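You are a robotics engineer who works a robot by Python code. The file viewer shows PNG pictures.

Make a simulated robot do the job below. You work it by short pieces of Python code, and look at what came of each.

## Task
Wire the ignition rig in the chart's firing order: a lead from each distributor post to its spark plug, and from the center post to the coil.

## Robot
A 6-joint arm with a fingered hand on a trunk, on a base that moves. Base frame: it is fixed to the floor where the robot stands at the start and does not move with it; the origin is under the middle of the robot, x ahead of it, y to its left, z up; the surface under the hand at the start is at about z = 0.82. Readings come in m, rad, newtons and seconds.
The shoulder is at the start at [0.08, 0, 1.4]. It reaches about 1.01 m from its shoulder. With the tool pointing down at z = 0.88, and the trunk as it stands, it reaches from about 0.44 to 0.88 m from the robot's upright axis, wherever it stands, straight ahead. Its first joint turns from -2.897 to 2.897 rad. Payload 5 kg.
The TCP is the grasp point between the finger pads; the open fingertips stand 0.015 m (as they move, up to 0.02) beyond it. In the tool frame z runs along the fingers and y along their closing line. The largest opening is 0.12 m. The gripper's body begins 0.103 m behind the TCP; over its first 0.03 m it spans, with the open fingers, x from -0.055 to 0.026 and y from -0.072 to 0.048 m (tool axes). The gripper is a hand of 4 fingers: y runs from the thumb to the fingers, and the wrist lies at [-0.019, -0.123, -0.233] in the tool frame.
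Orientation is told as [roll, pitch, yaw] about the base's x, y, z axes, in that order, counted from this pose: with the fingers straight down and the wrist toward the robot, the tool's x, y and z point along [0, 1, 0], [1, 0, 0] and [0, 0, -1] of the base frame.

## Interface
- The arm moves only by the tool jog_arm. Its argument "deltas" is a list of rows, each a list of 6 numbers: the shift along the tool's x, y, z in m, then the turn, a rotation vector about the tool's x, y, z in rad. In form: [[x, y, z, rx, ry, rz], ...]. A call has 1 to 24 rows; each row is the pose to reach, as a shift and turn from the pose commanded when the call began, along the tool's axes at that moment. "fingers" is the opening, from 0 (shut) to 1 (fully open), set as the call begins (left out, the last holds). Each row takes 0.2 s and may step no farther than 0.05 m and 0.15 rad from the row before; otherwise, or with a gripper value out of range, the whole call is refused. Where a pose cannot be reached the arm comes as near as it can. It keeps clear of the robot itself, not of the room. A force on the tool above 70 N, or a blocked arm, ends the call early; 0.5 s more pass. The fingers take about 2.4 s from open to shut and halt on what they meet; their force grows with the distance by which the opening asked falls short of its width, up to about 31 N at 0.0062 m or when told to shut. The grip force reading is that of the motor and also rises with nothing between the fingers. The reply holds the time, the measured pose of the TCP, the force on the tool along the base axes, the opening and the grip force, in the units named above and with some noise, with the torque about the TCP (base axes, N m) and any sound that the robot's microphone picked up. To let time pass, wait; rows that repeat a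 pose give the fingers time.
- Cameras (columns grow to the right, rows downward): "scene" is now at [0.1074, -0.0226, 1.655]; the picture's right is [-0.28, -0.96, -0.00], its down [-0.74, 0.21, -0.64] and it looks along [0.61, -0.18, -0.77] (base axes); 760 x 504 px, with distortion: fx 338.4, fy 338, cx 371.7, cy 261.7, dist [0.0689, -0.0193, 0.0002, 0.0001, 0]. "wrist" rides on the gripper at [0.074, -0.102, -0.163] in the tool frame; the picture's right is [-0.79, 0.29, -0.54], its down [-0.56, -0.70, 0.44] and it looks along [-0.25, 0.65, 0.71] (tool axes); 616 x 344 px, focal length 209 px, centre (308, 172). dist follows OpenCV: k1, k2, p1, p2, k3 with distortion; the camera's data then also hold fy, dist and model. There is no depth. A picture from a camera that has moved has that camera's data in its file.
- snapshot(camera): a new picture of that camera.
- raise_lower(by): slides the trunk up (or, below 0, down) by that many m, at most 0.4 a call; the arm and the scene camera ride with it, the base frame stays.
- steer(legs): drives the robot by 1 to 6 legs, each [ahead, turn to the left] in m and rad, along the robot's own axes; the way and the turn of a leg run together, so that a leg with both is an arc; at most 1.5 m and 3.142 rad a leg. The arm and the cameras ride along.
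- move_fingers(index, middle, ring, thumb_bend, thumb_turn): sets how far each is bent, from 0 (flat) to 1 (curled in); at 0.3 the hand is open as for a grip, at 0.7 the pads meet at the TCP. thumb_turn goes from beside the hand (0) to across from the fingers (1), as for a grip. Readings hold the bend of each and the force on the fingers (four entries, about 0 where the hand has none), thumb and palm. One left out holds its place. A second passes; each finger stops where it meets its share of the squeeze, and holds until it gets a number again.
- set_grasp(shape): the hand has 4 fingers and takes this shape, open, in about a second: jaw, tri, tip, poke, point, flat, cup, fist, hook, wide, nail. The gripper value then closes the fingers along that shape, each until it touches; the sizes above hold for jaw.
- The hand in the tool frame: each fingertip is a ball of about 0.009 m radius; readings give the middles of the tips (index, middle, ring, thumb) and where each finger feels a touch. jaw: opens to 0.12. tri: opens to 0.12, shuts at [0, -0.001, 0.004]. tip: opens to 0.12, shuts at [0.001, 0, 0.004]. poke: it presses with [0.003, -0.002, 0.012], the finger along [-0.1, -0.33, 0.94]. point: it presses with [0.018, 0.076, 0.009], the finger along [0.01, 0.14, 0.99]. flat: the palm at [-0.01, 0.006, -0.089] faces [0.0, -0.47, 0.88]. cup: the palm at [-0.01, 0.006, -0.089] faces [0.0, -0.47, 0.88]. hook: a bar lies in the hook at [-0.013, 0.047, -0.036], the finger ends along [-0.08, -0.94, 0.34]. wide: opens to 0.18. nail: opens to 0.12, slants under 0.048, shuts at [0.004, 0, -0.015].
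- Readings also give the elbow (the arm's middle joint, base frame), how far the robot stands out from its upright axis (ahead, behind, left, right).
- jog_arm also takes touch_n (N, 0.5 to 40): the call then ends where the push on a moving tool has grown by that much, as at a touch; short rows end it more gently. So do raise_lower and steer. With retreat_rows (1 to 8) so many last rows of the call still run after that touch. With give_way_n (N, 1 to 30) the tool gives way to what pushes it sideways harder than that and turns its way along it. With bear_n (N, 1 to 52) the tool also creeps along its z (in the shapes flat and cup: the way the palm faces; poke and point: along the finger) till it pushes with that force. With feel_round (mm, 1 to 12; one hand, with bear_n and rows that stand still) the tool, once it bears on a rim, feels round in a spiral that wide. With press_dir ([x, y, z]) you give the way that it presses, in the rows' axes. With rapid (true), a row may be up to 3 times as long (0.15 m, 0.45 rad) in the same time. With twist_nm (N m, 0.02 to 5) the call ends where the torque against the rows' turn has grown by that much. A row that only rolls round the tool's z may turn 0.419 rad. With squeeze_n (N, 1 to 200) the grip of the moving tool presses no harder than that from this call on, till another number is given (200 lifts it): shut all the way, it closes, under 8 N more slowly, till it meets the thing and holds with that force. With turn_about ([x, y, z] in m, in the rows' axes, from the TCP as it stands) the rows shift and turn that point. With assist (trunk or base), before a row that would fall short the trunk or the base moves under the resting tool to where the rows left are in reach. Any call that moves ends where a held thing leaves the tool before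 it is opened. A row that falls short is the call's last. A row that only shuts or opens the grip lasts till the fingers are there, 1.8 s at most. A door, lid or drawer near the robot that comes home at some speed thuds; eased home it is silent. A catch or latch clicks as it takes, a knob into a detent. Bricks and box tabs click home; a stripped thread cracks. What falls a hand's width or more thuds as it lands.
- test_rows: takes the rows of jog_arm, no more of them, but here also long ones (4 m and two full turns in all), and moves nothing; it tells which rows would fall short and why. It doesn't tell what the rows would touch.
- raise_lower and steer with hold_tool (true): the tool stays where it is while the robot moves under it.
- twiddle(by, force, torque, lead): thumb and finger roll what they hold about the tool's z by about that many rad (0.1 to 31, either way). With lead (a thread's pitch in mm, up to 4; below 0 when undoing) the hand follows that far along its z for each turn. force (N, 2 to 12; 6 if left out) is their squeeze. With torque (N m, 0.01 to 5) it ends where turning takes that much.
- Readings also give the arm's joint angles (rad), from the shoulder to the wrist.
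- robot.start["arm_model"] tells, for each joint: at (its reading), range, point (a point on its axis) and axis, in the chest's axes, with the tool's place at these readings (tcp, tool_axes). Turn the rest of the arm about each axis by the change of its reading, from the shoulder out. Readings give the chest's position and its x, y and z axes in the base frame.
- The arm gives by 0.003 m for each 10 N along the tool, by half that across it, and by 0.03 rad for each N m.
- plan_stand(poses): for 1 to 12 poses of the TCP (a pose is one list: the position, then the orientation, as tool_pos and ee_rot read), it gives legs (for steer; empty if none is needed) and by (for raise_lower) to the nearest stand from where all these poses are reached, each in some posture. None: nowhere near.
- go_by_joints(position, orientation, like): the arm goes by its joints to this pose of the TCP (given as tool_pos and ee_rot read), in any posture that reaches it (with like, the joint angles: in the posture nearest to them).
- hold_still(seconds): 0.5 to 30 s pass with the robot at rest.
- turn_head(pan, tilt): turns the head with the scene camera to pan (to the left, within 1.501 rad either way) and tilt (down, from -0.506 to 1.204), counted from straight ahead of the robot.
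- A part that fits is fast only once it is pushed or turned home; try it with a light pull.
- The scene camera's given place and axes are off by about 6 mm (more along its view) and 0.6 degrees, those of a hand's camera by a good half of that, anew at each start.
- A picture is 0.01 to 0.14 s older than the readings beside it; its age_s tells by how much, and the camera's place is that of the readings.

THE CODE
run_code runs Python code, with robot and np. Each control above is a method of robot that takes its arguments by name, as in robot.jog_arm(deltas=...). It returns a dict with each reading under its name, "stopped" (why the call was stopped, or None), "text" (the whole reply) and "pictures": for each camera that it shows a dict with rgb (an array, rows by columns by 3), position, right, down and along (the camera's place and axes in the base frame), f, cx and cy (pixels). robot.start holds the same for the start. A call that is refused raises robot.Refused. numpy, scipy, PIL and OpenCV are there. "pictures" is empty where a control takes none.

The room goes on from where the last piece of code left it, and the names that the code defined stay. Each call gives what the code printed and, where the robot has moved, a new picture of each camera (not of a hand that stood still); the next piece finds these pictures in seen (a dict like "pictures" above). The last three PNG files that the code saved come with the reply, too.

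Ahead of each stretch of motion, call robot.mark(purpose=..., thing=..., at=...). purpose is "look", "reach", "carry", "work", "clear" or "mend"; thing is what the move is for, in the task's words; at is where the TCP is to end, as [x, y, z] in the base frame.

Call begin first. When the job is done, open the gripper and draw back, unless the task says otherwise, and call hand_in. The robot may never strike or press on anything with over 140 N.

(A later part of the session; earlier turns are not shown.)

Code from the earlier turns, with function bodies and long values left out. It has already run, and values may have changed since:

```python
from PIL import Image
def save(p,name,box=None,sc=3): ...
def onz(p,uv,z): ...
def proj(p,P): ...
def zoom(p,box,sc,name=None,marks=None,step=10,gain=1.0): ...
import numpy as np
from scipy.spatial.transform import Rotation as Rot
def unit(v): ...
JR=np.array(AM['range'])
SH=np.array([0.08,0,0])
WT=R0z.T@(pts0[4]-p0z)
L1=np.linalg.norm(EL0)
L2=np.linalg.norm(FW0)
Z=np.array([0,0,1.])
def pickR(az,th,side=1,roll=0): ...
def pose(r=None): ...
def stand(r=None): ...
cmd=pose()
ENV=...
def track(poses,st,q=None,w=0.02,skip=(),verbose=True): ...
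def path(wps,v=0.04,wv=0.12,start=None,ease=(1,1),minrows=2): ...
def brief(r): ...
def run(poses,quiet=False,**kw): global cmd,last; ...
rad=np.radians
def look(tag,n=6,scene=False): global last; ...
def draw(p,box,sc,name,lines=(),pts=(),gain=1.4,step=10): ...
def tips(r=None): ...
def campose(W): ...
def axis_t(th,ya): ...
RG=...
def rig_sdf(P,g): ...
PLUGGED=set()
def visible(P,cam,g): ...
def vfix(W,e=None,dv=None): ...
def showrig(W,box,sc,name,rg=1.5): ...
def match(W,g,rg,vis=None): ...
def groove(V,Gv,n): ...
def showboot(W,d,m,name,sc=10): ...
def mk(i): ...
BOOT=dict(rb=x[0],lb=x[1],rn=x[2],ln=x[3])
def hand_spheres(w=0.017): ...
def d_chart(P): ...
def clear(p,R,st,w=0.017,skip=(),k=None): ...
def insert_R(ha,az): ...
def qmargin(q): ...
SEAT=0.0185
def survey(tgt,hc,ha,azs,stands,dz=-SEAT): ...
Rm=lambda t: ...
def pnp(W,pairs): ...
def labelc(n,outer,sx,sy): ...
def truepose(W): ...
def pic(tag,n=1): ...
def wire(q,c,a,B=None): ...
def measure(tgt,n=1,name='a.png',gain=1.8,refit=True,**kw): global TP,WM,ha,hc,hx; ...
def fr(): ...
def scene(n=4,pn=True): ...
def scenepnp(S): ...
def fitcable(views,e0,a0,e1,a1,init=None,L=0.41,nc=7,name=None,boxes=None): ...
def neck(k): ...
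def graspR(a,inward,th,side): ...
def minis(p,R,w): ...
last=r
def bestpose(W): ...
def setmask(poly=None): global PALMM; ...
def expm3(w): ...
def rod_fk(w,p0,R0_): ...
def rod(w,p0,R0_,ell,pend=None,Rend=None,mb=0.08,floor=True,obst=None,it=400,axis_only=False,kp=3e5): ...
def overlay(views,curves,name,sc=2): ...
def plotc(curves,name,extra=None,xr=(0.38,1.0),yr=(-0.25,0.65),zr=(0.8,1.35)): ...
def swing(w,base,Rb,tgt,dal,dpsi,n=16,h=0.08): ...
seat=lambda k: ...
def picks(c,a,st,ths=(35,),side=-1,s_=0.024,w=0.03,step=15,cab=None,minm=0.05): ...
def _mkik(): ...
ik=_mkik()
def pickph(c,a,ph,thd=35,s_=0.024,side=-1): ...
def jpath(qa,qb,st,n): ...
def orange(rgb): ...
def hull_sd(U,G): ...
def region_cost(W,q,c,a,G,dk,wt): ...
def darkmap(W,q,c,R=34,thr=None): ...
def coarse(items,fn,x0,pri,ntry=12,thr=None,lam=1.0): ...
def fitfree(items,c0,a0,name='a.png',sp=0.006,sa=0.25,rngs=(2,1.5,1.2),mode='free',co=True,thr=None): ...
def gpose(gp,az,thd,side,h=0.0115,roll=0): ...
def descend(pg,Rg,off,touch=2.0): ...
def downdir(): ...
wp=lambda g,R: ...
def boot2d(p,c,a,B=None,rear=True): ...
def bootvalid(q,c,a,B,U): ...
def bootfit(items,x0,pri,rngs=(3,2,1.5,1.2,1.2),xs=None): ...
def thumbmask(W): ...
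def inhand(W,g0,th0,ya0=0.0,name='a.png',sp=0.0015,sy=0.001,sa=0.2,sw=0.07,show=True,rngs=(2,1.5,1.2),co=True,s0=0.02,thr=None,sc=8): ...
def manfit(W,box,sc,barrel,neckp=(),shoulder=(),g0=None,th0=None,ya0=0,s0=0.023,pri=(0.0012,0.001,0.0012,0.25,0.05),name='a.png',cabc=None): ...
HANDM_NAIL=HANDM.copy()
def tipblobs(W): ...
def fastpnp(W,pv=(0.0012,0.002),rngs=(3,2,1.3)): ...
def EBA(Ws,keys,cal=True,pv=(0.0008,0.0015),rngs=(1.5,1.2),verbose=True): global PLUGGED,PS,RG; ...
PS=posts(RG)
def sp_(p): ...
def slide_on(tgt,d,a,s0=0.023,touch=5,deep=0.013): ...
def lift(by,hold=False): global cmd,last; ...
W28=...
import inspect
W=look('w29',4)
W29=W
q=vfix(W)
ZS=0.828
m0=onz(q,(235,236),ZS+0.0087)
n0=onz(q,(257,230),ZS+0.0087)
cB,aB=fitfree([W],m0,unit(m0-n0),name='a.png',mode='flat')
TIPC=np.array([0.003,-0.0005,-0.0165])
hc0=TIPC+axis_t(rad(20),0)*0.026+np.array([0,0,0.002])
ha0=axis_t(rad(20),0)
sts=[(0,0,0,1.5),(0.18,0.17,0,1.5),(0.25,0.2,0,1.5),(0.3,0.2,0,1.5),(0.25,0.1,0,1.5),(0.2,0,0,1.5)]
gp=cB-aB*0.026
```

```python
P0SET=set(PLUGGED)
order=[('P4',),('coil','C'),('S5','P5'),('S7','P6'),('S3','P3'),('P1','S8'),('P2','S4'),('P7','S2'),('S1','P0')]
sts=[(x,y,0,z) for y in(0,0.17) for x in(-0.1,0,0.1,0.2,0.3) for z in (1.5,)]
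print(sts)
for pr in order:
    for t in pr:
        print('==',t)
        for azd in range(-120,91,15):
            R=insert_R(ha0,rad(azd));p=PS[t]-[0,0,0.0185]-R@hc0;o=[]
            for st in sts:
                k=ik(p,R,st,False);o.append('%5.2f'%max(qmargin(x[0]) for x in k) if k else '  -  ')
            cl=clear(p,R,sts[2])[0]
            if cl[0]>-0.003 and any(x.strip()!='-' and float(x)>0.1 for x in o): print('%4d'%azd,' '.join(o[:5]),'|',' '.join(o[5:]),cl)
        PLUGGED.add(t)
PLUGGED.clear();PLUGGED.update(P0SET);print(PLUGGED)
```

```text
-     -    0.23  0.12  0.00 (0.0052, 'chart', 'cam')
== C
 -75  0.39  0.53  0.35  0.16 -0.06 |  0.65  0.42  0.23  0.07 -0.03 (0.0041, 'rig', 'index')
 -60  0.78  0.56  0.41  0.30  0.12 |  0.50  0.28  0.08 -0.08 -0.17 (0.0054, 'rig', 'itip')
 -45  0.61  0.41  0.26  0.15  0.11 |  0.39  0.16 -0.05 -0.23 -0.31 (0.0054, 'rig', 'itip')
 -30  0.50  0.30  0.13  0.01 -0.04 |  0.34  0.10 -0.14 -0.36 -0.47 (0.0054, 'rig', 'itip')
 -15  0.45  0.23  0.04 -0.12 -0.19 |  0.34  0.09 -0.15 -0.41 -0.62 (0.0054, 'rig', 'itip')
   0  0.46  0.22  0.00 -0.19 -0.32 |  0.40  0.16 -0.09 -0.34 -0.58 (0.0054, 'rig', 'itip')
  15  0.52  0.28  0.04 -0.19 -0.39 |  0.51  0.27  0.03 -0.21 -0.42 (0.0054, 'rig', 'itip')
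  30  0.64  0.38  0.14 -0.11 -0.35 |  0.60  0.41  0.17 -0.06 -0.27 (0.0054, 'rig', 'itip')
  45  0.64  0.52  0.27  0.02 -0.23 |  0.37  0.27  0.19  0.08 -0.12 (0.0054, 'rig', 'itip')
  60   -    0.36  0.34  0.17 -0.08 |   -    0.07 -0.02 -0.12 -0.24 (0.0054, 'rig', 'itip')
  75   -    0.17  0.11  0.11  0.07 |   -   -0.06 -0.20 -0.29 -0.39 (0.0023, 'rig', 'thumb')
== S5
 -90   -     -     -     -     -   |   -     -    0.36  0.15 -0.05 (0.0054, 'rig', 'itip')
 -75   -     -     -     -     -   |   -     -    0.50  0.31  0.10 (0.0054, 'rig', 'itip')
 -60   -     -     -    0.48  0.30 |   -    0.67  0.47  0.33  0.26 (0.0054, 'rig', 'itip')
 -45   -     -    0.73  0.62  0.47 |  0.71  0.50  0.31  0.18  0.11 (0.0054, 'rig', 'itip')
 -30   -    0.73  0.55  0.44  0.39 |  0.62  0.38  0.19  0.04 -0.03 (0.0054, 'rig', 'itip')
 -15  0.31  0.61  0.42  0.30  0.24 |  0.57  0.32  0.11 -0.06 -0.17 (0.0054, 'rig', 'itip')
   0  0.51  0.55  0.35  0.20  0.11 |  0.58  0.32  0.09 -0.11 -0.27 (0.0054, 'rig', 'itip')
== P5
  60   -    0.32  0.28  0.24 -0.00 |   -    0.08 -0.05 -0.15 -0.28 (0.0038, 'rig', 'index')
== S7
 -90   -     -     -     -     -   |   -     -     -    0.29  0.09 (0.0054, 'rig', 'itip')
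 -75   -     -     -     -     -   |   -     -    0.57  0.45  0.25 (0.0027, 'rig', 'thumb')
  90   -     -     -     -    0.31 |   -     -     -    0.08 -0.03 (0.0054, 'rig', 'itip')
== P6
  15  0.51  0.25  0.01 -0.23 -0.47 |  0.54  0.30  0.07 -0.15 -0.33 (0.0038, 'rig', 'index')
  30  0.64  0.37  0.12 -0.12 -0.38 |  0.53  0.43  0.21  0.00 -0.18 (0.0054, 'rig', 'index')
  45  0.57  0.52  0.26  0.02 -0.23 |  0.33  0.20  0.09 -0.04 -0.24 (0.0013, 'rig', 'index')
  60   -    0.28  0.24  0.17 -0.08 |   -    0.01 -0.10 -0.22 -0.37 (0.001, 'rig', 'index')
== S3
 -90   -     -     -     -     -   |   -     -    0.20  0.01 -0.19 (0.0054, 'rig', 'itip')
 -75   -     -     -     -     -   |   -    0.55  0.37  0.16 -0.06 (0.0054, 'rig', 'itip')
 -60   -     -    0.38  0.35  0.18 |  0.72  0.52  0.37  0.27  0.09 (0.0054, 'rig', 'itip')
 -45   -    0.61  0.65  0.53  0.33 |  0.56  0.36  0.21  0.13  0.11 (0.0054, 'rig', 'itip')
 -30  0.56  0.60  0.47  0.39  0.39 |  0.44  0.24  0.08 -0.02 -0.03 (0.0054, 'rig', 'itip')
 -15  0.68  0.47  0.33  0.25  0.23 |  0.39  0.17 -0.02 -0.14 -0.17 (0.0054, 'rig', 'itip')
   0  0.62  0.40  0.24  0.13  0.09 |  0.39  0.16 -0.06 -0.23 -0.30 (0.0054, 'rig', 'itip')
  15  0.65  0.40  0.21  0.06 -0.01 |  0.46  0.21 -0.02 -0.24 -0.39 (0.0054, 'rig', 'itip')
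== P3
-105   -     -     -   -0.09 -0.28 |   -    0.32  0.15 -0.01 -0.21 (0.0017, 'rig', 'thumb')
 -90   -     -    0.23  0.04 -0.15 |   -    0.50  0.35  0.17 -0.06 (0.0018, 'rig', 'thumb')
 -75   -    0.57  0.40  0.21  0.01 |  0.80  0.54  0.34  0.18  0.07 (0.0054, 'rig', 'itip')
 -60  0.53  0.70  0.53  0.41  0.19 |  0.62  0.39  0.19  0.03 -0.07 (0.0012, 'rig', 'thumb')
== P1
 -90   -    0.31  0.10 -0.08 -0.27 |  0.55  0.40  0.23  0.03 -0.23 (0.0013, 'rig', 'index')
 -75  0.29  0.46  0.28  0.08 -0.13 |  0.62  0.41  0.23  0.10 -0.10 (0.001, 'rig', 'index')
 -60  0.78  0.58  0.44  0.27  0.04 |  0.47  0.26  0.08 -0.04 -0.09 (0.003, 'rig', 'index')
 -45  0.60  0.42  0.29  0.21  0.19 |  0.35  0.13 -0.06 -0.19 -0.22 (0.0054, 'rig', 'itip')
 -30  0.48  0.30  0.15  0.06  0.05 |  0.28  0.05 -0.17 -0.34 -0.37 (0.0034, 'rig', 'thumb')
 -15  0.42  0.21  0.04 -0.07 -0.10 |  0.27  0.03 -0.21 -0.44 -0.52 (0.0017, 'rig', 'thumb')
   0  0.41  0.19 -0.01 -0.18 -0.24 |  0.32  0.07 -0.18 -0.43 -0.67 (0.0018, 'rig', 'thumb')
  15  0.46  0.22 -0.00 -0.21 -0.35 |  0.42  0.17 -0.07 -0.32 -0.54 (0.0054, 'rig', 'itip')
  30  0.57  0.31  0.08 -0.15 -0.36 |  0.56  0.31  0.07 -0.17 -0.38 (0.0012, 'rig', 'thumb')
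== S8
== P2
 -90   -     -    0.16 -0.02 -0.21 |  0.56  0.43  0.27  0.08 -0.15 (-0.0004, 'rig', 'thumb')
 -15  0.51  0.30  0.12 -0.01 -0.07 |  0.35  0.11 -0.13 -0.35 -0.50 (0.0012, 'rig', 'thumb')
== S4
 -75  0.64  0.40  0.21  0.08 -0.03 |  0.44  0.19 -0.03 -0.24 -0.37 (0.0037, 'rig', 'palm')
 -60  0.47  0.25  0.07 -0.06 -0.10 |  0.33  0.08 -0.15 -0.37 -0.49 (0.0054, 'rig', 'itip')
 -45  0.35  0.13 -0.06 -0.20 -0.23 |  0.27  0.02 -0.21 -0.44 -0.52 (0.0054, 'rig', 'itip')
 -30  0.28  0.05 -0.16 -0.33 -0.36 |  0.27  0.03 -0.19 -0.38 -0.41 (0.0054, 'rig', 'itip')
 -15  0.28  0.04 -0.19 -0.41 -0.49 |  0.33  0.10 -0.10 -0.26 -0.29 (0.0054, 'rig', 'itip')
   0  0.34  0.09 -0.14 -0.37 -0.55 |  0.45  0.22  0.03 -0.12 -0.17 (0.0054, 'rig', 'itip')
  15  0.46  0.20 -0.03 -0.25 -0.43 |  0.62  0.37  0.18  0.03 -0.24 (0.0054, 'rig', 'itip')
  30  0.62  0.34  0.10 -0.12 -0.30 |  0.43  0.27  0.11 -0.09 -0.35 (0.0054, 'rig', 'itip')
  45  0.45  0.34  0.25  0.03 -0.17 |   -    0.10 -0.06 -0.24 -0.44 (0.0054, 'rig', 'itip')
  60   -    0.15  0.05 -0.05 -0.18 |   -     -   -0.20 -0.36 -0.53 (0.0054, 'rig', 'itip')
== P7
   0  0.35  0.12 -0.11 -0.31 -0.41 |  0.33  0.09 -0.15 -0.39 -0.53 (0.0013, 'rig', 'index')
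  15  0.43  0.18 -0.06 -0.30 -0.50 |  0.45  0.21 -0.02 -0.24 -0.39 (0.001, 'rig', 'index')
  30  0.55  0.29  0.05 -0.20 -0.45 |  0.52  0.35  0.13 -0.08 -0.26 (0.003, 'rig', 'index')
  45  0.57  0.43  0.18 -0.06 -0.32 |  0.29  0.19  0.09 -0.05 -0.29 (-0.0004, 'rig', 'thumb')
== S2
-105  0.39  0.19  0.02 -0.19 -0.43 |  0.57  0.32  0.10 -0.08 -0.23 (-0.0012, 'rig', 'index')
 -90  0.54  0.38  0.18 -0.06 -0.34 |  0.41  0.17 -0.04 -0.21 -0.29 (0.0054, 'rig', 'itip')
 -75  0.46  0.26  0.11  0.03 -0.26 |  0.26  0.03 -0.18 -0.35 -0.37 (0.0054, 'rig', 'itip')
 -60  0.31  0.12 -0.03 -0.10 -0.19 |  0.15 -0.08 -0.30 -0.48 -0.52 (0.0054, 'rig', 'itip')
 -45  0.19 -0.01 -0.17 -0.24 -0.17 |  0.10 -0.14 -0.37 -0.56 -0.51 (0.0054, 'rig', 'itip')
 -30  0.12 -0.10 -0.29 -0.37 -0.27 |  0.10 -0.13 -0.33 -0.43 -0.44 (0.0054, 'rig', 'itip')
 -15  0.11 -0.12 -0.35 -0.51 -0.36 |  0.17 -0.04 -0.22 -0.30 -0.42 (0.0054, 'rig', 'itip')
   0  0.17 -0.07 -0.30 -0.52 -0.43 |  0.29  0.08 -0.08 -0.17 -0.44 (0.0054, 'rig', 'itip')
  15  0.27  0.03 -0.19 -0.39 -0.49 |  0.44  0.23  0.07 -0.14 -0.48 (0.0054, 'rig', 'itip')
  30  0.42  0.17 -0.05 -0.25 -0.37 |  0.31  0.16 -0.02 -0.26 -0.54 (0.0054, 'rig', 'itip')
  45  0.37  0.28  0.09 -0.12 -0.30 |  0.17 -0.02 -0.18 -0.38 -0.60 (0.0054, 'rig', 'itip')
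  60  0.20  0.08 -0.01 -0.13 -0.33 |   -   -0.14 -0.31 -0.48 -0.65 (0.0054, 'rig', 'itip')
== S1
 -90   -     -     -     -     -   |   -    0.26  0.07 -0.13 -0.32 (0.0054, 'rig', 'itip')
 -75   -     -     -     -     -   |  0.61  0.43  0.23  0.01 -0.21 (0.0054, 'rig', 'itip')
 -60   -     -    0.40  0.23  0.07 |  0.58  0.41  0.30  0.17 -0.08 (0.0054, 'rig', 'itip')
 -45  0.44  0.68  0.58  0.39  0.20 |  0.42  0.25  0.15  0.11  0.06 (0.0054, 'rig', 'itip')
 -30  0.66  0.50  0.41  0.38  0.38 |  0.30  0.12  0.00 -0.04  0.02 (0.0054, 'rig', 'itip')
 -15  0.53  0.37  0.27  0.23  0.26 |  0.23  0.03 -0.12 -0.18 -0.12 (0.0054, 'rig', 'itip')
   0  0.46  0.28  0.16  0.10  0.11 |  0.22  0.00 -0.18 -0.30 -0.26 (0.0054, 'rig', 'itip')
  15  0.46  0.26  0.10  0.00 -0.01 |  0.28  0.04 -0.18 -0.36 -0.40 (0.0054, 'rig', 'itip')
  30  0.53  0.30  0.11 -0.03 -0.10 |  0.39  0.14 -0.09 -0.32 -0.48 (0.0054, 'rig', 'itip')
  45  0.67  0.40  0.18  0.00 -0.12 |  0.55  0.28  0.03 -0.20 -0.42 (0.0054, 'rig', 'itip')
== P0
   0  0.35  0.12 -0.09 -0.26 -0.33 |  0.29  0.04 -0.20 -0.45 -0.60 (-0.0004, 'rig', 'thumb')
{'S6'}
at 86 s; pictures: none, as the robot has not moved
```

```python
sts=[(x,0.17,0,z) for z in (1.5,1.55) for x in(0.10,0.13,0.16,0.19,0.22)]
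def srv(t,azs,sts,dz=0.0185,hc=hc0,ha=ha0):
    print('==',t)
    for azd in azs:
        R=insert_R(ha,rad(azd));p=PS[t]-[0,0,dz]-R@hc;o=[]
        for st in sts:
            k=ik(p,R,st,False);o.append('%5.2f'%qmargin(k[0][0]) if k else '  -  ')
        print('%4d'%azd,' '.join(o),clear(p,R,sts[2])[0],clear(p,R,sts[2],0.027)[0])
srv('P4',range(-120,-84,5),sts)
PLUGGED.add('P4');srv('coil',range(-130,-84,10),sts);PLUGGED.add('coil');srv('C',range(-90,-30,10),sts);PLUGGED.discard('P4');PLUGGED.discard('coil')
for nm,g,az in(('B2',gp,116),('F',(0.90,0.287),90),('G',(1.01,0.225),90)):
    pg,Rg=gpose(np.array(g),rad(az),20,-1);print(nm,['%.2f'%qmargin(k[0][0]) if k else '-' for k in [ik(pg,Rg,st,False) for st in sts]])
```

```text
== P4
-120  0.04 -0.01 -0.05 -0.10 -0.15  0.13  0.06  0.01 -0.04 -0.09 (0.0054, 'rig', 'itip') (0.0056, 'rig', 'thumb')
-115  0.09  0.05  0.00 -0.05 -0.09  0.16  0.11  0.06  0.01 -0.04 (0.0054, 'rig', 'itip') (0.0068, 'rig', 'thumb')
-110  0.15  0.10  0.06  0.01 -0.04  0.21  0.16  0.11  0.06  0.01 (0.0054, 'rig', 'itip') (0.0069, 'rig', 'thumb')
-105  0.21  0.16  0.12  0.07  0.02  0.26  0.21  0.16  0.11  0.06 (0.0054, 'rig', 'itip') (0.005, 'rig', 'thumb')
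-100  0.27  0.23  0.18  0.13  0.08  0.32  0.27  0.22  0.17  0.12 (0.0034, 'rig', 'thumb') (0.0019, 'rig', 'thumb')
 -95  0.34  0.29  0.25  0.19  0.14  0.38  0.34  0.29  0.24  0.18 (0.0003, 'rig', 'thumb') (-0.0008, 'rig', 'thumb')
 -90  0.41  0.36  0.31  0.26  0.20  0.45  0.41  0.36  0.30  0.24 (-0.0023, 'rig', 'thumb') (-0.0029, 'rig', 'thumb')
 -85  0.41  0.36  0.30  0.25  0.20  0.43  0.37  0.31  0.26  0.22 (-0.0036, 'rig', 'thumb') (-0.004, 'rig', 'thumb')
== coil
-130   -     -    0.07  0.01 -0.04   -     -     -    0.11  0.04 (0.0054, 'rig', 'itip') (0.0095, 'rig', 'itip')
-120  0.27  0.20  0.15  0.10  0.06   -     -    0.23  0.17  0.12 (0.0054, 'rig', 'itip') (0.0095, 'rig', 'itip')
-110  0.35  0.30  0.26  0.22  0.18  0.33  0.36  0.32  0.27  0.23 (0.0054, 'rig', 'itip') (0.0095, 'rig', 'itip')
-100  0.47  0.43  0.40  0.36  0.31  0.52  0.48  0.44  0.40  0.36 (0.0054, 'rig', 'itip') (0.0095, 'rig', 'itip')
 -90  0.59  0.52  0.45  0.39  0.33  0.62  0.54  0.47  0.40  0.34 (0.0054, 'rig', 'itip') (0.0095, 'rig', 'itip')
== C
 -90  0.33  0.28  0.23  0.16  0.10  0.37  0.32  0.27  0.20  0.14 (-0.0038, 'rig', 'index') (-0.0064, 'rig', 'index')
 -80  0.28  0.23  0.18  0.13  0.09  0.29  0.23  0.19  0.14  0.10 (0.0012, 'rig', 'index') (-0.001, 'rig', 'index')
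 -70  0.18  0.13  0.08  0.03 -0.00  0.19  0.14  0.09  0.04  0.01 (0.0054, 'rig', 'itip') (0.0056, 'rig', 'index')
 -60  0.08  0.03 -0.02 -0.07 -0.10  0.09  0.04 -0.01 -0.05 -0.09 (0.0054, 'rig', 'itip') (0.0071, 'rig', 'index')
 -50 -0.01 -0.06 -0.12 -0.17 -0.21  0.00 -0.05 -0.10 -0.15 -0.19 (0.0054, 'rig', 'itip') (0.0072, 'rig', 'index')
 -40 -0.08 -0.15 -0.21 -0.26 -0.31 -0.07 -0.13 -0.19 -0.24 -0.28 (0.0054, 'rig', 'itip') (0.0076, 'rig', 'thumb')
B2 ['0.74', '0.64', '0.55', '0.46', '0.39', '0.31', '0.67', '0.61', '0.51', '0.43']
F ['-', '0.54', '0.75', '0.64', '0.55', '-', '-', '0.28', '0.66', '0.61']
G ['-', '-', '-', '-', '-', '-', '-', '-', '-', '-']
at 86 s; pictures: none, as the robot has not moved
```

```python
for st in [(0,0,0.44,1.5),(0,0,0.88,1.5),(0.07,0.085,0.88,1.5),(0.14,0.17,0.88,1.5),(0.14,0.17,0,1.5)]:
    k=ik(*cmd,st,False);print(st,[round(qmargin(x[0]),2) for x in k],clear(*cmd,st)[:2])
robot.mark(purpose="reach",thing="free boot of the lead on spark plug 6",at=[0.777,0.404,0.825])
last=robot.steer(legs=[[0,0.88],[0.22,0],[0,-0.88]],hold_tool=True);print(last['text']);print(cmd[0]);brief(last)
```

```text
(0, 0, 0.44, 1.5) [np.float64(0.76), np.float64(-0.08)] [(0.0803, 'rig', 'thumb'), (0.2135, 'board', 'thumb')]
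(0, 0, 0.88, 1.5) [np.float64(0.79), np.float64(-0.12)] [(0.0803, 'rig', 'thumb'), (0.2135, 'board', 'thumb')]
(0.07, 0.085, 0.88, 1.5) [np.float64(0.56), np.float64(-0.2)] [(0.0803, 'rig', 'thumb'), (0.2135, 'board', 'thumb')]
(0.14, 0.17, 0.88, 1.5) [np.float64(0.36), np.float64(-0.25)] [(0.0803, 'rig', 'thumb'), (0.2135, 'board', 'thumb')]
(0.14, 0.17, 0, 1.5) [np.float64(0.33), np.float64(-0.19)] [(0.0803, 'rig', 'thumb'), (0.2135, 'board', 'thumb')]
t: 106.1
tool_pos: [0.7201, 0.3364, 1.0309]
ee_rot: [0.345, -0.001, -0.265]
wrist_force: [-0.7, 0.1, -0.2]
ft_torque: [-0.01, 0.02, 0.01]
gripper_width: 0.0346
grasp_force: 0.0
shape: tip
bend: [0.58, 0.93, 0.95, 0.59, 1.0]
finger forces: [0.0, 0.0, 0.0, 0.0, 0.1, 0.1]
fingertips: [[-0.0006, 0.0265, 0.0038], [-0.0112, -0.0043, -0.0552], [-0.0336, -0.0086, -0.0659], [-0.0005, -0.0274, 0.004]]
joint angles: [-0.293, 0.056, 0.0, 2.075, -0.089, -1.412, 0.651]
elbow: [0.2783, 0.1888, 1.0964]
trunk travel left (down, up): [-0.779, 0.061]
robot x, y, heading: [0.1392, 0.1701, -0.008]
stands out: [0.635, 0.296, 0.338, 0.338]
chest position: [0.1408, 0.1701, 1.4994]
chest axes: [[1.0, -0.0056, 0.0], [0.0056, 1.0, 0.0], [0.0, 0.0, 1.0]]
head pan, tilt: [-0.201, 0.799]
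[0.72 0.34 1.03]
t 106.1 stop None pos [0.7201 0.3364 1.0309] err [ 0.1 -3.6  0.9] [-0.004  0.    -0.003] F [-0.7, 0.1, -0.2] w 0.0346 gf 0.0
at 106 s; pictures: scene, wrist
```

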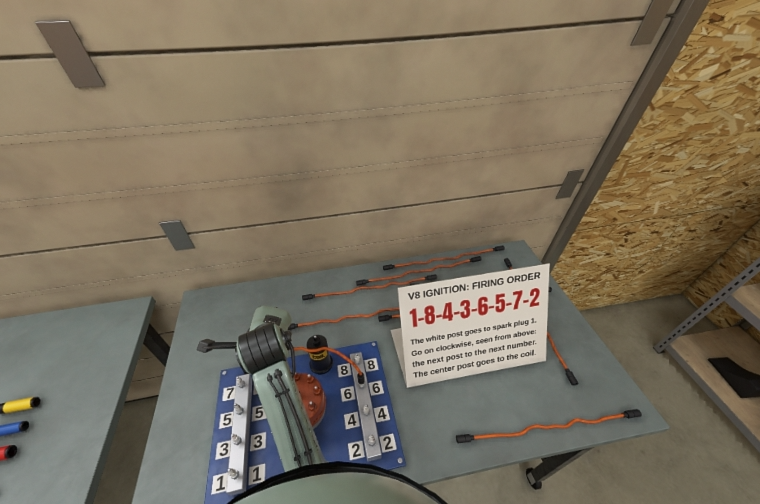

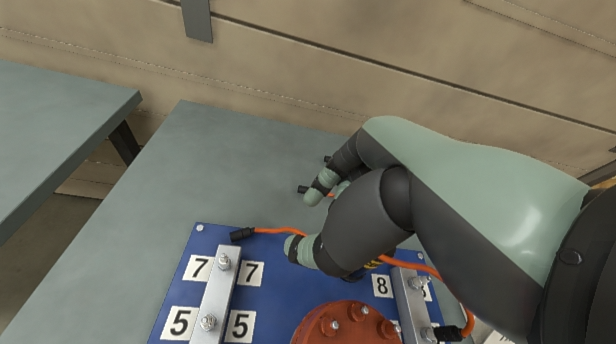

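```python
W=look('w30',4);W30=W
print(fastpnp(W,pv=(0.004,0.004),rngs=(4,3,2,1.3)),W['dv']);TP=truepose(W);print(TP[0],campose(W)[0],Rot.from_matrix(TP[1]@cmd[1].T).as_rotvec())
S=scene();print(scenepnp(S),S['dv']);S30=S
cB2,aB2=fitfree([W,W29],cB,aB,name='a.png',mode='flat')
CB=fitcable([W,S],neck('S6'),-Z,cB2-aB2*0.0423,aB2,init=np.array([[0.65,0.11,0.98],[0.68,0.14,1.0],[0.71,0.18,1.0],[0.73,0.21,0.98],[0.75,0.25,0.94],[0.77,0.29,0.89],[0.79,0.33,0.85]]),name='b.png')
print(np.round(CB[::5],3))
```

```text
(191, 0.1985431953730517) [-0.0005 -0.0006  0.0012  0.0005  0.0003 -0.0012]
[0.7208 0.3371 1.031 ] [0.7195 0.3368 1.0316] [-0.0057 -0.0013 -0.0027]
(332, 0.10871407243003946) [ 0.0001 -0.0021  0.0004 -0.002  -0.002   0.0019]
boot mouth [0.7656 0.4275 0.8367] axis [-0.444  0.896  0.   ] az 116.4 el 0.0 sd [0.1 0.1 6. ] [ 0.4 14.3] n [51, 50] rms 0.23
[[0.646 0.106 0.932]
 [0.654 0.117 0.961]
 [0.672 0.14  0.981]
 [0.692 0.166 0.988]
 [0.707 0.196 0.978]
 [0.722 0.218 0.956]
 [0.74  0.231 0.929]
 [0.76  0.242 0.902]
 [0.781 0.261 0.88 ]
 [0.792 0.291 0.863]
 [0.789 0.324 0.848]
 [0.789 0.362 0.839]]
at 106 s; pictures: a.png, b.png
```

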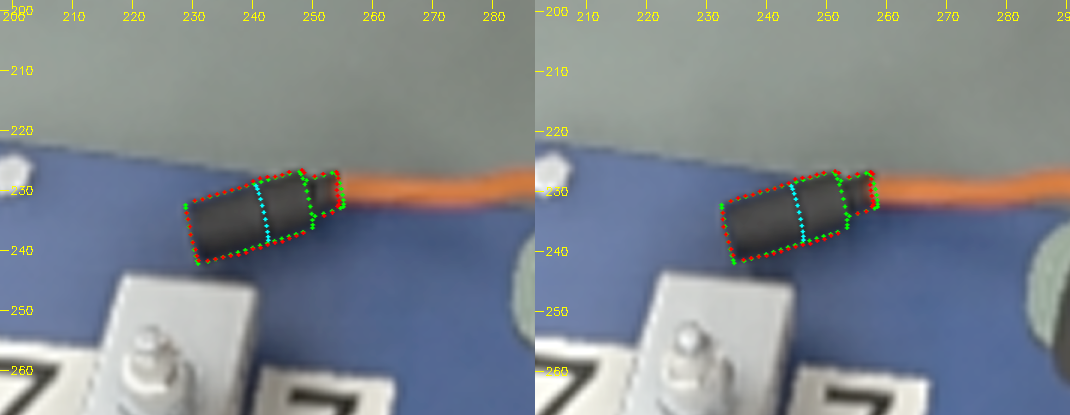

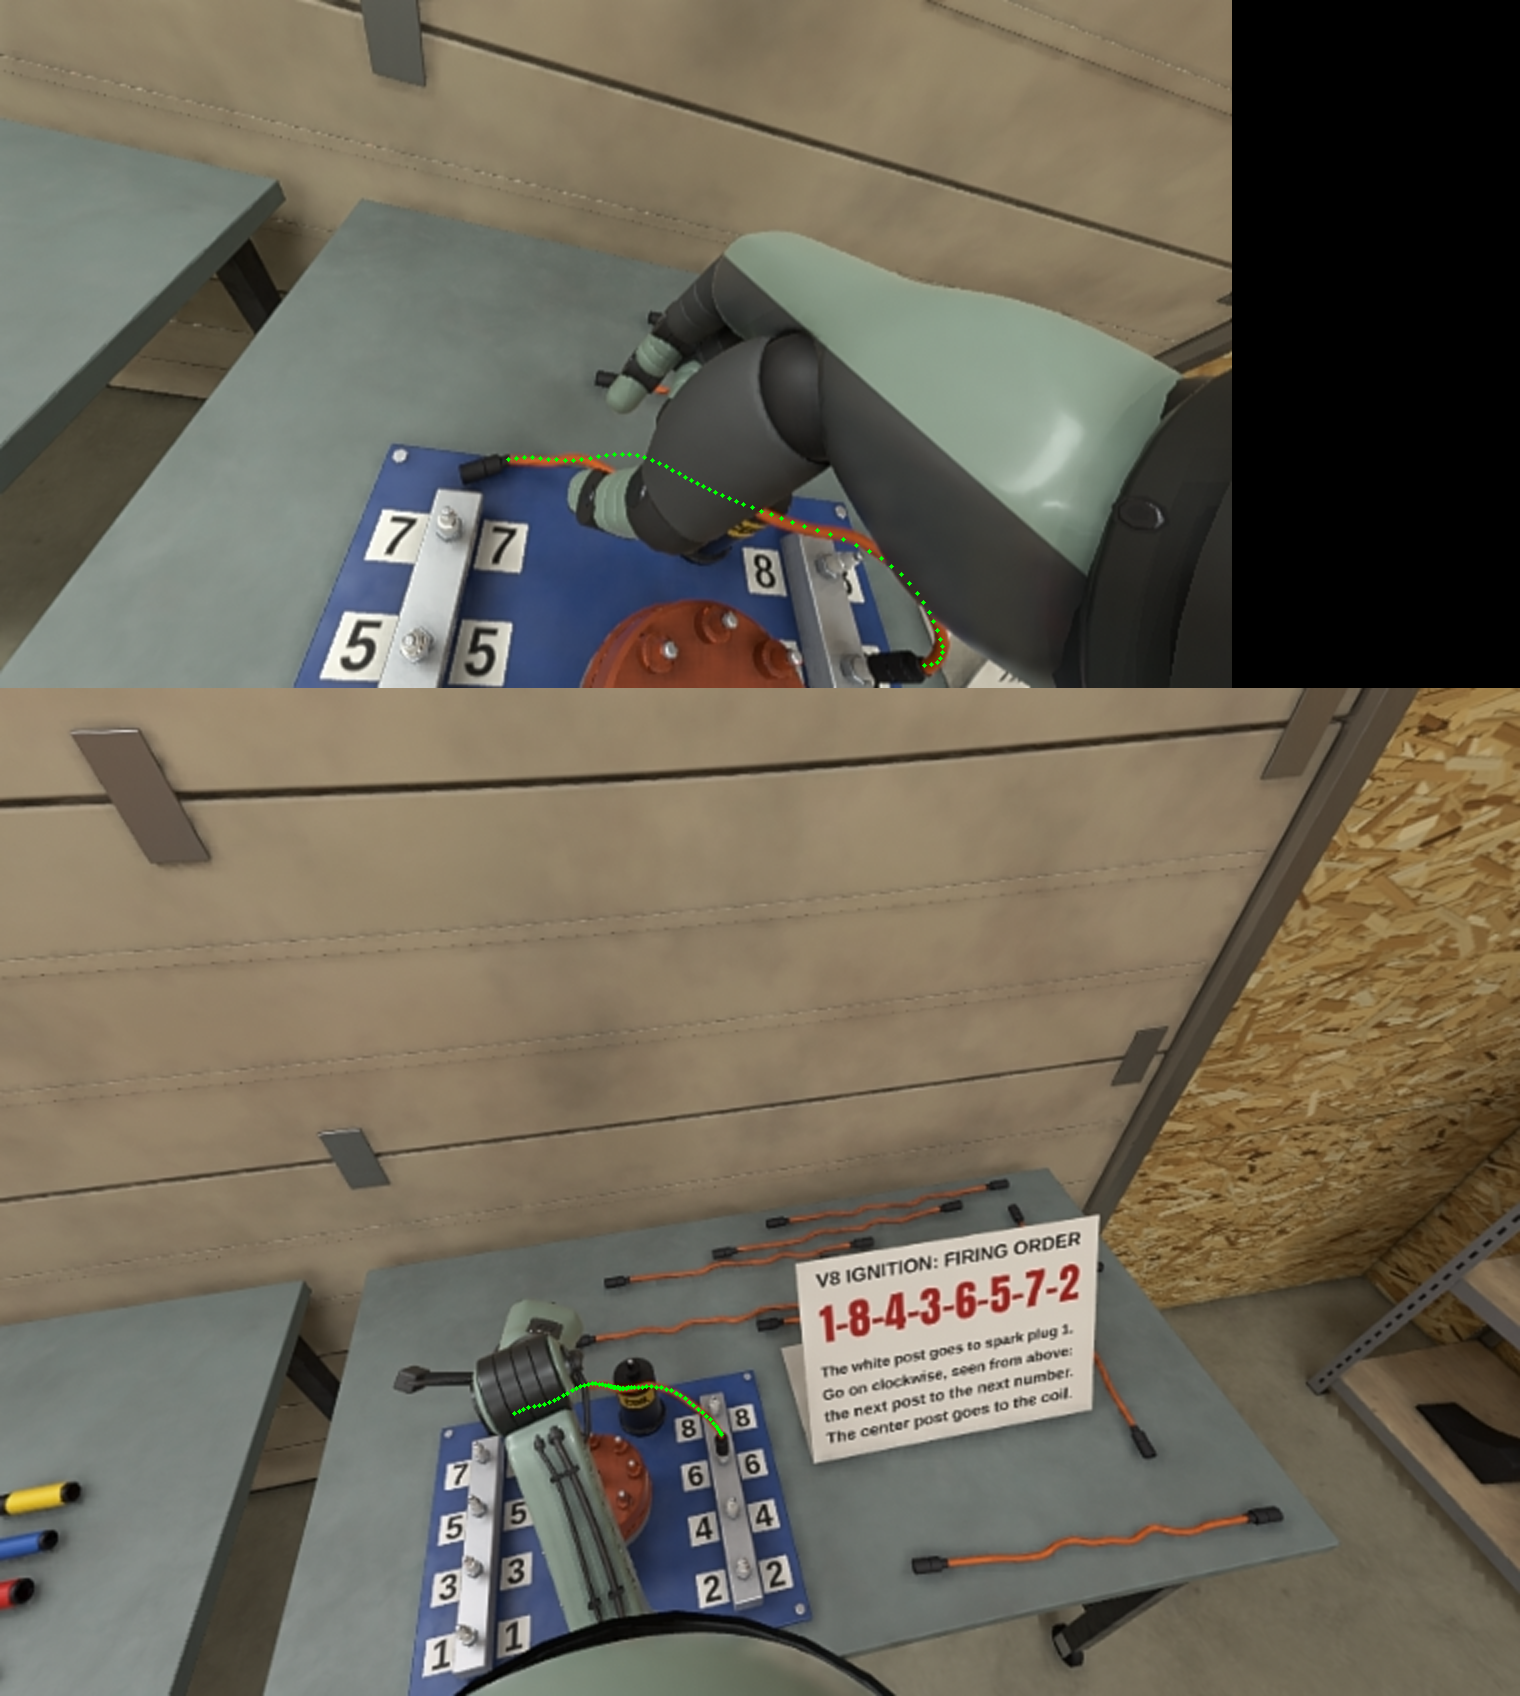

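```python
cmd=pose(last)
HANDM=HANDM_NAIL
cB,aB=cB2,aB2
azB=np.arctan2(aB[1],aB[0]);gp=cB-aB*0.026
pg,Rg=gpose(gp,azB,20,-1,h=0.0105+0.008)
rows=path([(pg+[-0.004,-0.012,0.11],Rm(0.0)*0+pickR(azB-0.1,rad(20),-1)),(pg+[0,0,0.03],Rg)],v=0.035,wv=0.12)
tr=track(rows,stand(),w=0.05)
if tr['margin']>0.1 and tr['worst'][0][0]>0.005:
    last=robot.set_grasp(shape='nail')
    r=run(rows,fingers=0.23);fr()
    W=pic('h31',3);W31=W;TP,n=bestpose(W);print(n,(TP[0]-cmd[0])*1000,Rot.from_matrix(TP[1]@cmd[1].T).as_rotvec())
    c1,a1=fitfree([W],cB,aB,name='a.png',mode='flat',sp=0.002,sa=0.05)
```

```text
rows 10 joint margin 0.39 (2, 1) max dq 0.15 end q [-0.2   0.31  0.    1.2   0.53 -0.99 -0.33] 
 clear [(0.008, 'rig', 'ttip', 9), (0.0358, 'board', 'thumb', 9), (0.0425, 'table', 'thumb', 9), (0.223, 'table2', 'index', 9), (0.2363, 'chart', 'wrist', 9), (0.3117, 'foot', 'fore', 9)]
t 109.4 stop None pos [0.7761 0.4087 0.8507] err [-0.2  1.7 -1.6] [ 0.002  0.001 -0.001] F [-0.4, -0.3, -0.1] w 0.0283 gf 0.1
   {"joints allow a turn about the tool's z of": [1.92, -0.873]}
  fingers [0.0, 0.0, 0.1, 0.0, 0.1, 0.0] [0.0036, 0.0215, -0.0152] [0.0029, -0.0238, -0.0176] None
87 [1.2142 1.098  0.313 ] [-0.0041 -0.0051 -0.0003]
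boot mouth [0.7662 0.4273 0.8367] axis [-0.4622  0.8868  0.    ] az 117.5 el 0.0 sd [0.1 0.1 2. ] [0.4 2.9] n [41] rms 0.19
at 109 s; pictures: scene, wrist, a.png
```

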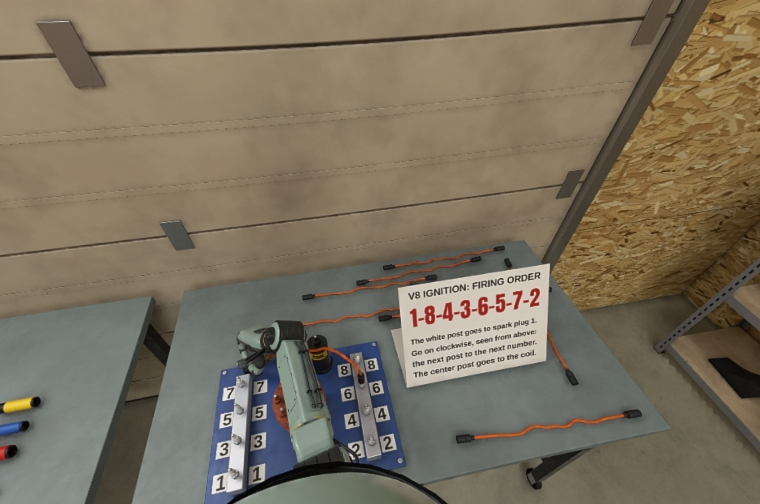

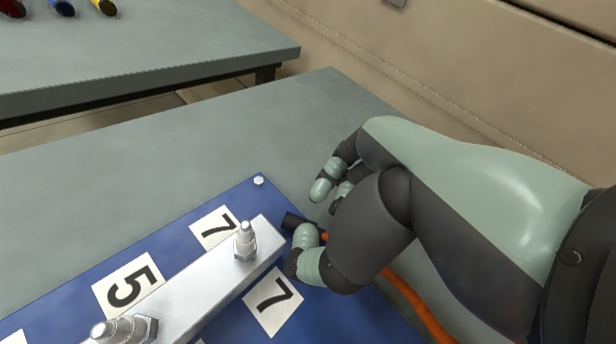

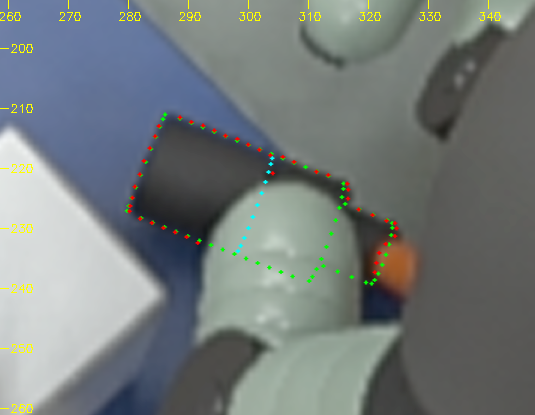

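```python
cB=(c1*2+cB)/3;aB=unit(a1+aB);azB=np.arctan2(aB[1],aB[0]);gp=cB-aB*0.026
pg,Rg=gpose(gp,azB,20,-1,h=0.0105+0.008);off=TP[0]-cmd[0];off=(off+(pose()[0]-cmd[0]))/2*np.array([0,0,1])+off*np.array([1,1,0])
r=descend(pg,Rg,off);fr();print(tips())
r=run([cmd]*3,fingers=0,squeeze_n=8,bear_n=2,press_dir=downdir());fr();print(tips())
W=pic('g32',3);W32=W
hc,ha,hx=inhand(W,[0.008,-0.001,-0.0125],rad(20),0,name='a.png')
```

```text
t 111.8 stop stopped in row 7: the force on the tool changed by as much as was asked; the commanded pose now lies on the row's line, as far along as the tool got pos [0.7772 0.4081 0.8228] err [0. 0. 0.] [0. 0. 0.] F [-1.1, -0.2, 1.5] w 0.0274 gf 0.2
   {'touch': [None, None, None, [-0.0018, -0.0192, -0.0071]], "joints allow a turn about the tool's z of": [1.745, -0.698], 'stopped in row 7': "the force on the tool changed by as much as was asked; the commanded pose now lies on the row's line, as far along as the tool got"}
  fingers [0.0, 0.0, 0.0, 0.1, 1.2, 0.0] [0.0025, 0.0229, -0.0144] [0.0026, -0.0238, -0.0158] [None, None, None, [-0.0018, -0.0192, -0.0071]]
[[0.7988 0.4161 0.8371]
 [0.7573 0.3947 0.8386]]
t 114.1 stop None pos [0.7768 0.4065 0.8209] err [-0.4 -1.6 -1.9] [0. 0. 0.] F [-0.3, 0.1, 2.0] w 0.011 gf 8.1
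   {'mean force': [-0.48, -0.1, 2.43], 'touch': [[0.0053, 0.0056, -0.015], None, None, [0.0018, -0.0119, -0.015]], "joints allow a turn about the tool's z of": [1.745, -0.698]}
  fingers [7.3, 0.0, 0.1, 0.1, 9.3, 0.1] [0.0049, 0.0125, -0.0155] [0.0029, -0.0181, -0.0173] [[0.0053, 0.0056, -0.015], None, None, [0.0018, -0.0119, -0.015]]
[[0.7883 0.4115 0.8371]
 [0.7621 0.3955 0.8382]]
inhand pt [  8.1  -2.3 -13.1] th 22.3 yaw -2.0 sd [0.28 0.48 0.78] [2.  1.4] mouth [26.6 -3.  -5.5] n 31 5 rms 0.15
at 114 s; pictures: scene, wrist, a.png
```

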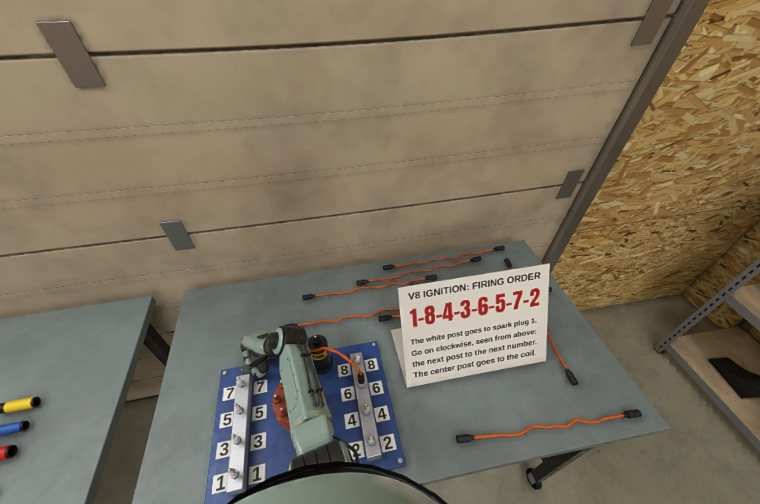

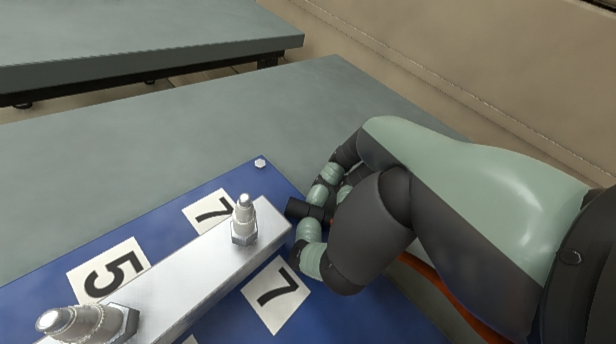

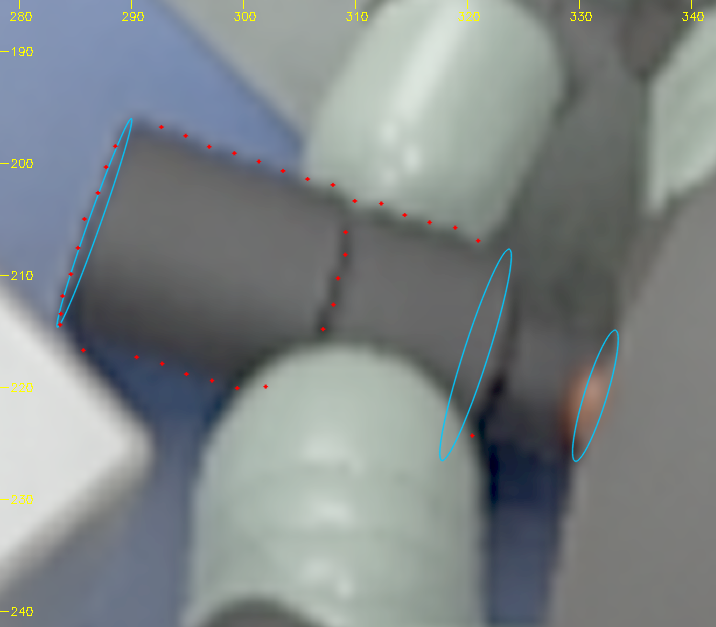

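```python
def slerp(Ra,Rb,t): return Rot.from_rotvec(Rot.from_matrix(Rb@Ra.T).as_rotvec()*t).as_matrix()@Ra
def mouthpose(m,R): return (np.array(m)-R@hc,R)
cmd=(pose()[0],cmd[1])
p0,Rp=cmd;m0=p0+Rp@hc
Ri=insert_R(axis_t(hx[3],0),rad(-105));t=PS['P4']
wps=[(p0+[0.002,0,0.03],Rp),mouthpose([0.765,0.40,0.94],slerp(Rp,Ri,0.25)),mouthpose([0.715,0.33,1.015],slerp(Rp,Ri,0.68)),mouthpose(t+[0.006,0.008,0.03],Ri),mouthpose(t+[0,0,0.007],Ri)]
rows=path(wps,v=0.03,wv=0.13)
tr=track(rows,stand(),w=0.013)
for p,R in rows[::2]: print(np.round(p+R@hc,3),np.round(R@ha,2),rig_sdf(np.array([p+R@hc]),RG))
```

```text
rows 18 joint margin 0.12 (15, 5) max dq 0.18 end q [-0.7   0.26  0.    1.43 -1.29 -1.87  0.21] 
 clear [(0.007, 'rig', 'thumb', 0), (0.0144, 'board', 'thumb', 0), (0.0211, 'table', 'thumb', 0), (0.1835, 'table2', 'cam', 15), (0.2323, 'chart', 'fore', 0), (0.3015, 'foot', 'fore', 0)]
[0.765 0.426 0.845] [-0.48  0.88 -0.04] [0.0202]
[0.766 0.422 0.892] [-0.46  0.88 -0.09] [0.0382]
[0.765 0.407 0.927] [-0.38  0.87 -0.31] [0.0519]
[0.761 0.388 0.96 ] [-0.3   0.81 -0.51] [0.076]
[0.744 0.365 0.993] [-0.22  0.69 -0.69] [0.1062]
[0.722 0.339 1.013] [-0.15  0.53 -0.83] [0.0912]
[0.702 0.314 1.015] [-0.09  0.34 -0.94] [0.066]
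[0.681 0.291 1.014] [-0.05  0.12 -0.99] [0.0463]
[0.658 0.266 0.999] [-0.03  0.01 -1.  ] [0.0195]
at 114 s; pictures: none, as the robot has not moved
```

```python
robot.mark(purpose="carry",thing="lead boot to the distributor post for plug 6",at=list(map(float,rows[-1][0])))
r=run(rows,squeeze_n=16);fr()
d,a=measure('P4',3)
```

```text
t 118.2 stop None pos [0.6547 0.2495 1.013 ] err [-1.   1.5  0.5] [-0.004 -0.005  0.004] F [-0.8, 0.8, 0.1] w 0.0096 gf 7.4
   {'touch': [[0.0052, 0.0059, -0.0155], None, None, [0.0031, -0.01, -0.0161]], "joints allow a turn about the tool's z of": [0.524, -1.047]}
  fingers [7.7, 0.0, 0.1, 0.0, 7.8, 0.0] [0.0052, 0.0114, -0.0136] [0.0029, -0.0181, -0.0173] [[0.0052, 0.0059, -0.0155], None, None, [0.0031, -0.01, -0.0161]]
inhand pt [  8.2  -2.7 -12.7] th 21.4 yaw -2.5 sd [0.33 0.38 0.57] [1.6 1. ] mouth [26.8 -3.6 -5.4] n 36 6 rms 0.17
pnp 93 0.28 true-cmd [0.1 2.7 1.7] | mouth-tip mm [-0.6  2.8  8.4] axis [-0.04  0.02 -1.  ] tilt 2.5
at 118 s; pictures: scene, wrist, a.png
```

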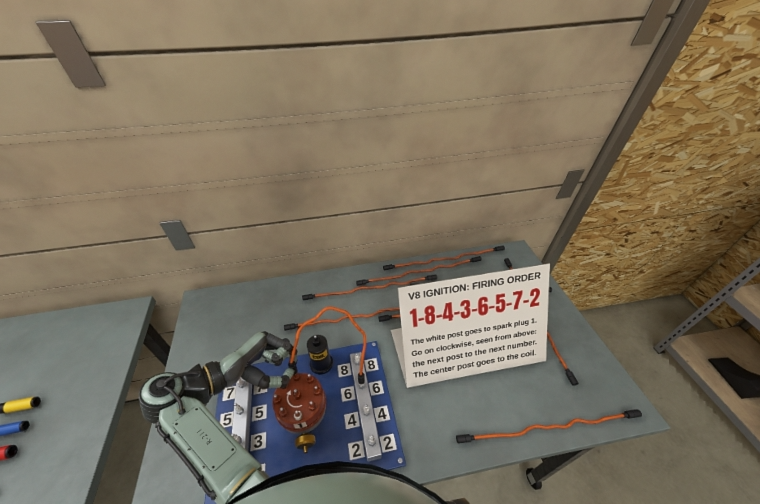

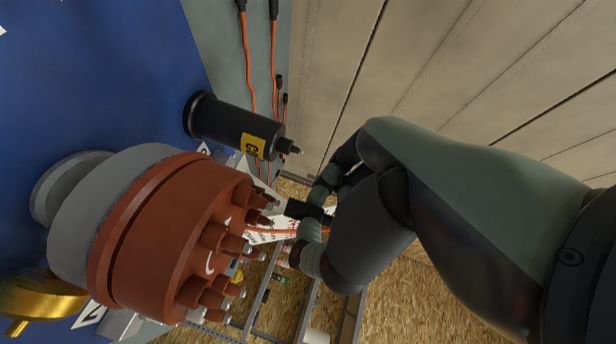

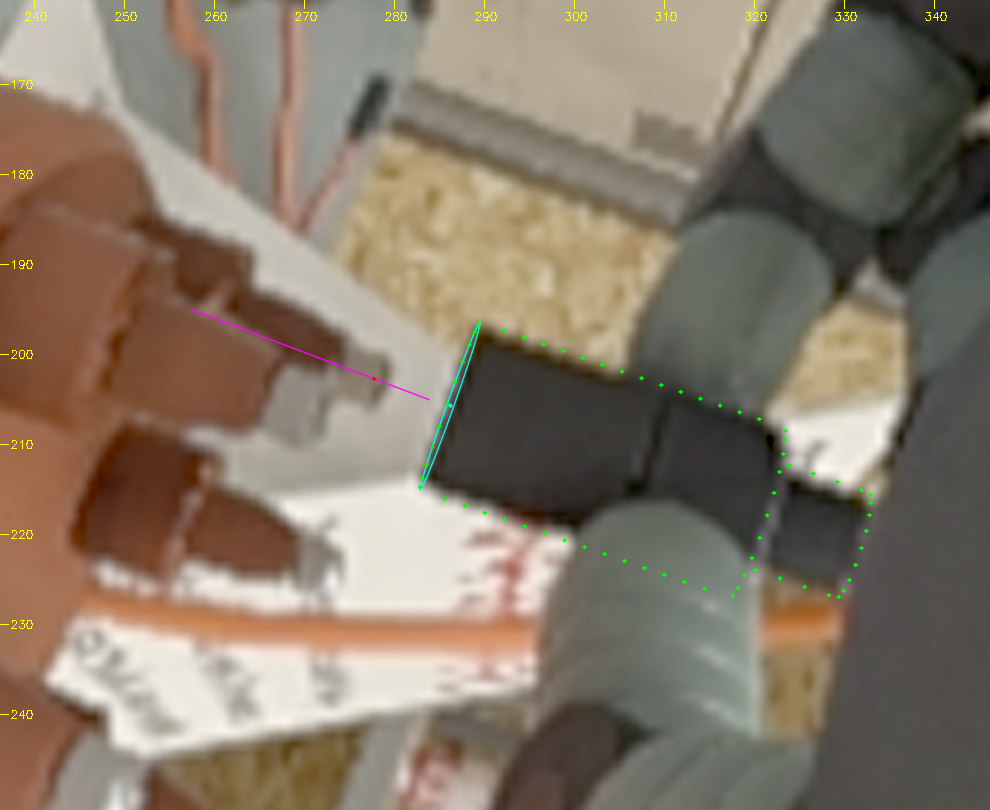

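```python
def scheck(tgt,d,a,name='b.png',S=None,gain=1.8):
    S=S or scene(6);n=scenepnp(S);q=vfix(S);t=PS[tgt];m=t+d;u=proj(q,t);U,_=boot2d(q,m,a)
    o1=draw(S,(u[0]-22,u[1]-26,u[0]+22,u[1]+14),16,None,gain=gain)
    o2=draw(S,(u[0]-22,u[1]-26,u[0]+22,u[1]+14),16,None,pts=[(U,(0,255,0)),(proj(q,np.array(list(PS.values()))),(255,0,0))],gain=gain)
    Image.fromarray(np.hstack([o1,o2])).save(name);print('scene pnp',n);return S
S=scheck('P4',d,a)
```

```text
scene pnp (303, 0.13327707769210248)
at 118 s; pictures: b.png
```

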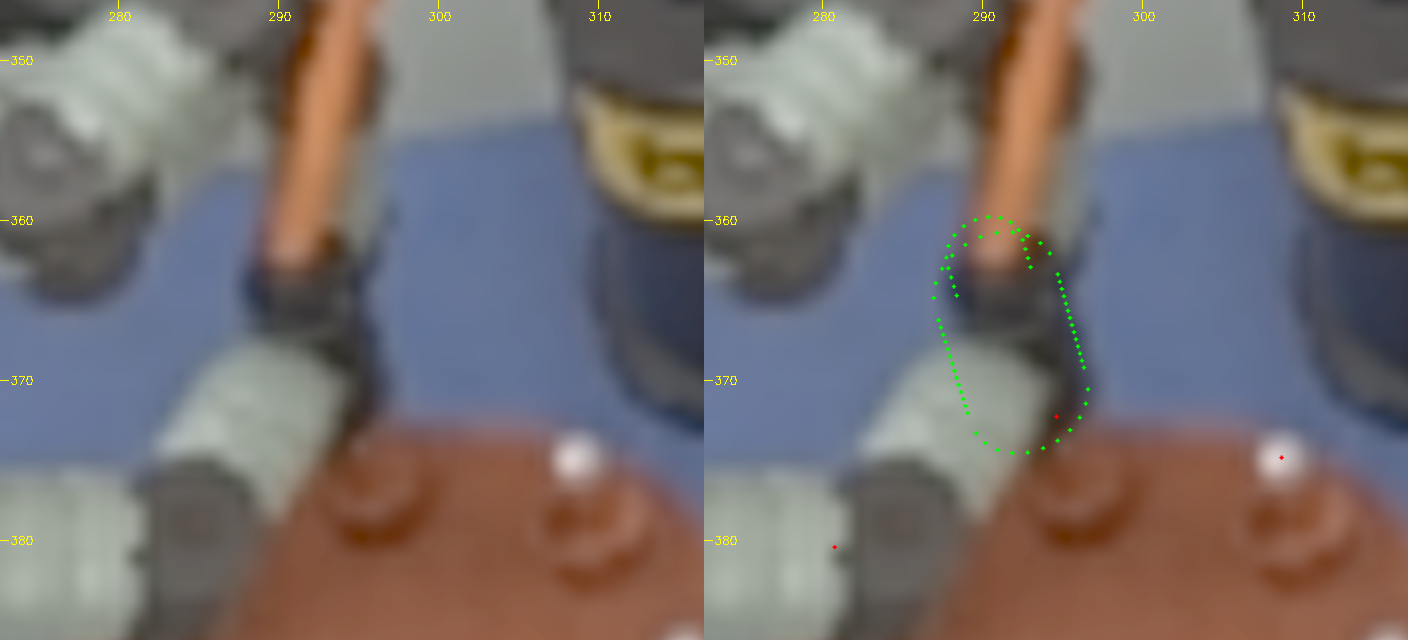

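```python
d=np.array([-0.0006,0.0022,0.0082]);pb=cmd[0]-d
r=slide_on('P4',d,a);print('depth',(pb-pose()[0])*1000)
d2,a2=measure('P4',2)
```

```text
t 120.4 stop stopped in row 7: the force on the tool changed by as much as was asked; the commanded pose now lies on the row's line, as far along as the tool got pos [0.656  0.249  0.9951] err [0. 0. 0.] [-0.002 -0.006  0.004] F [1.8, -1.3, 0.8] w 0.0091 gf 11.0
   {'touch': [[0.005, 0.0052, -0.0132], None, None, [0.0023, -0.0097, -0.0166]], "joints allow a turn about the tool's z of": [0.524, -1.047], 'stopped in row 7': "the force on the tool changed by as much as was asked; the commanded pose now lies on the row's line, as far along as the tool got"}
  fingers [10.6, 0.0, 0.0, 0.0, 9.5, 0.0] [0.0052, 0.0114, -0.0136] [0.0029, -0.0181, -0.0173] [[0.005, 0.0052, -0.0132], None, None, [0.0023, -0.0097, -0.0166]]
depth [ 0.3327 -3.2447  9.1665]
inhand pt [  7.6  -2.4 -12.5] th 21.4 yaw -3.8 sd [0.48 0.51 0.72] [2.3 1.4] mouth [26.2 -3.7 -5.2] n 27 5 rms 0.20
pnp 72 0.27 true-cmd [ 0.1 -0.1  1.3] | mouth-tip mm [-0.3  0.7 -8.9] axis [-0.05  0.03 -1.  ] tilt 3.6
at 120 s; pictures: scene, wrist, a.png
```

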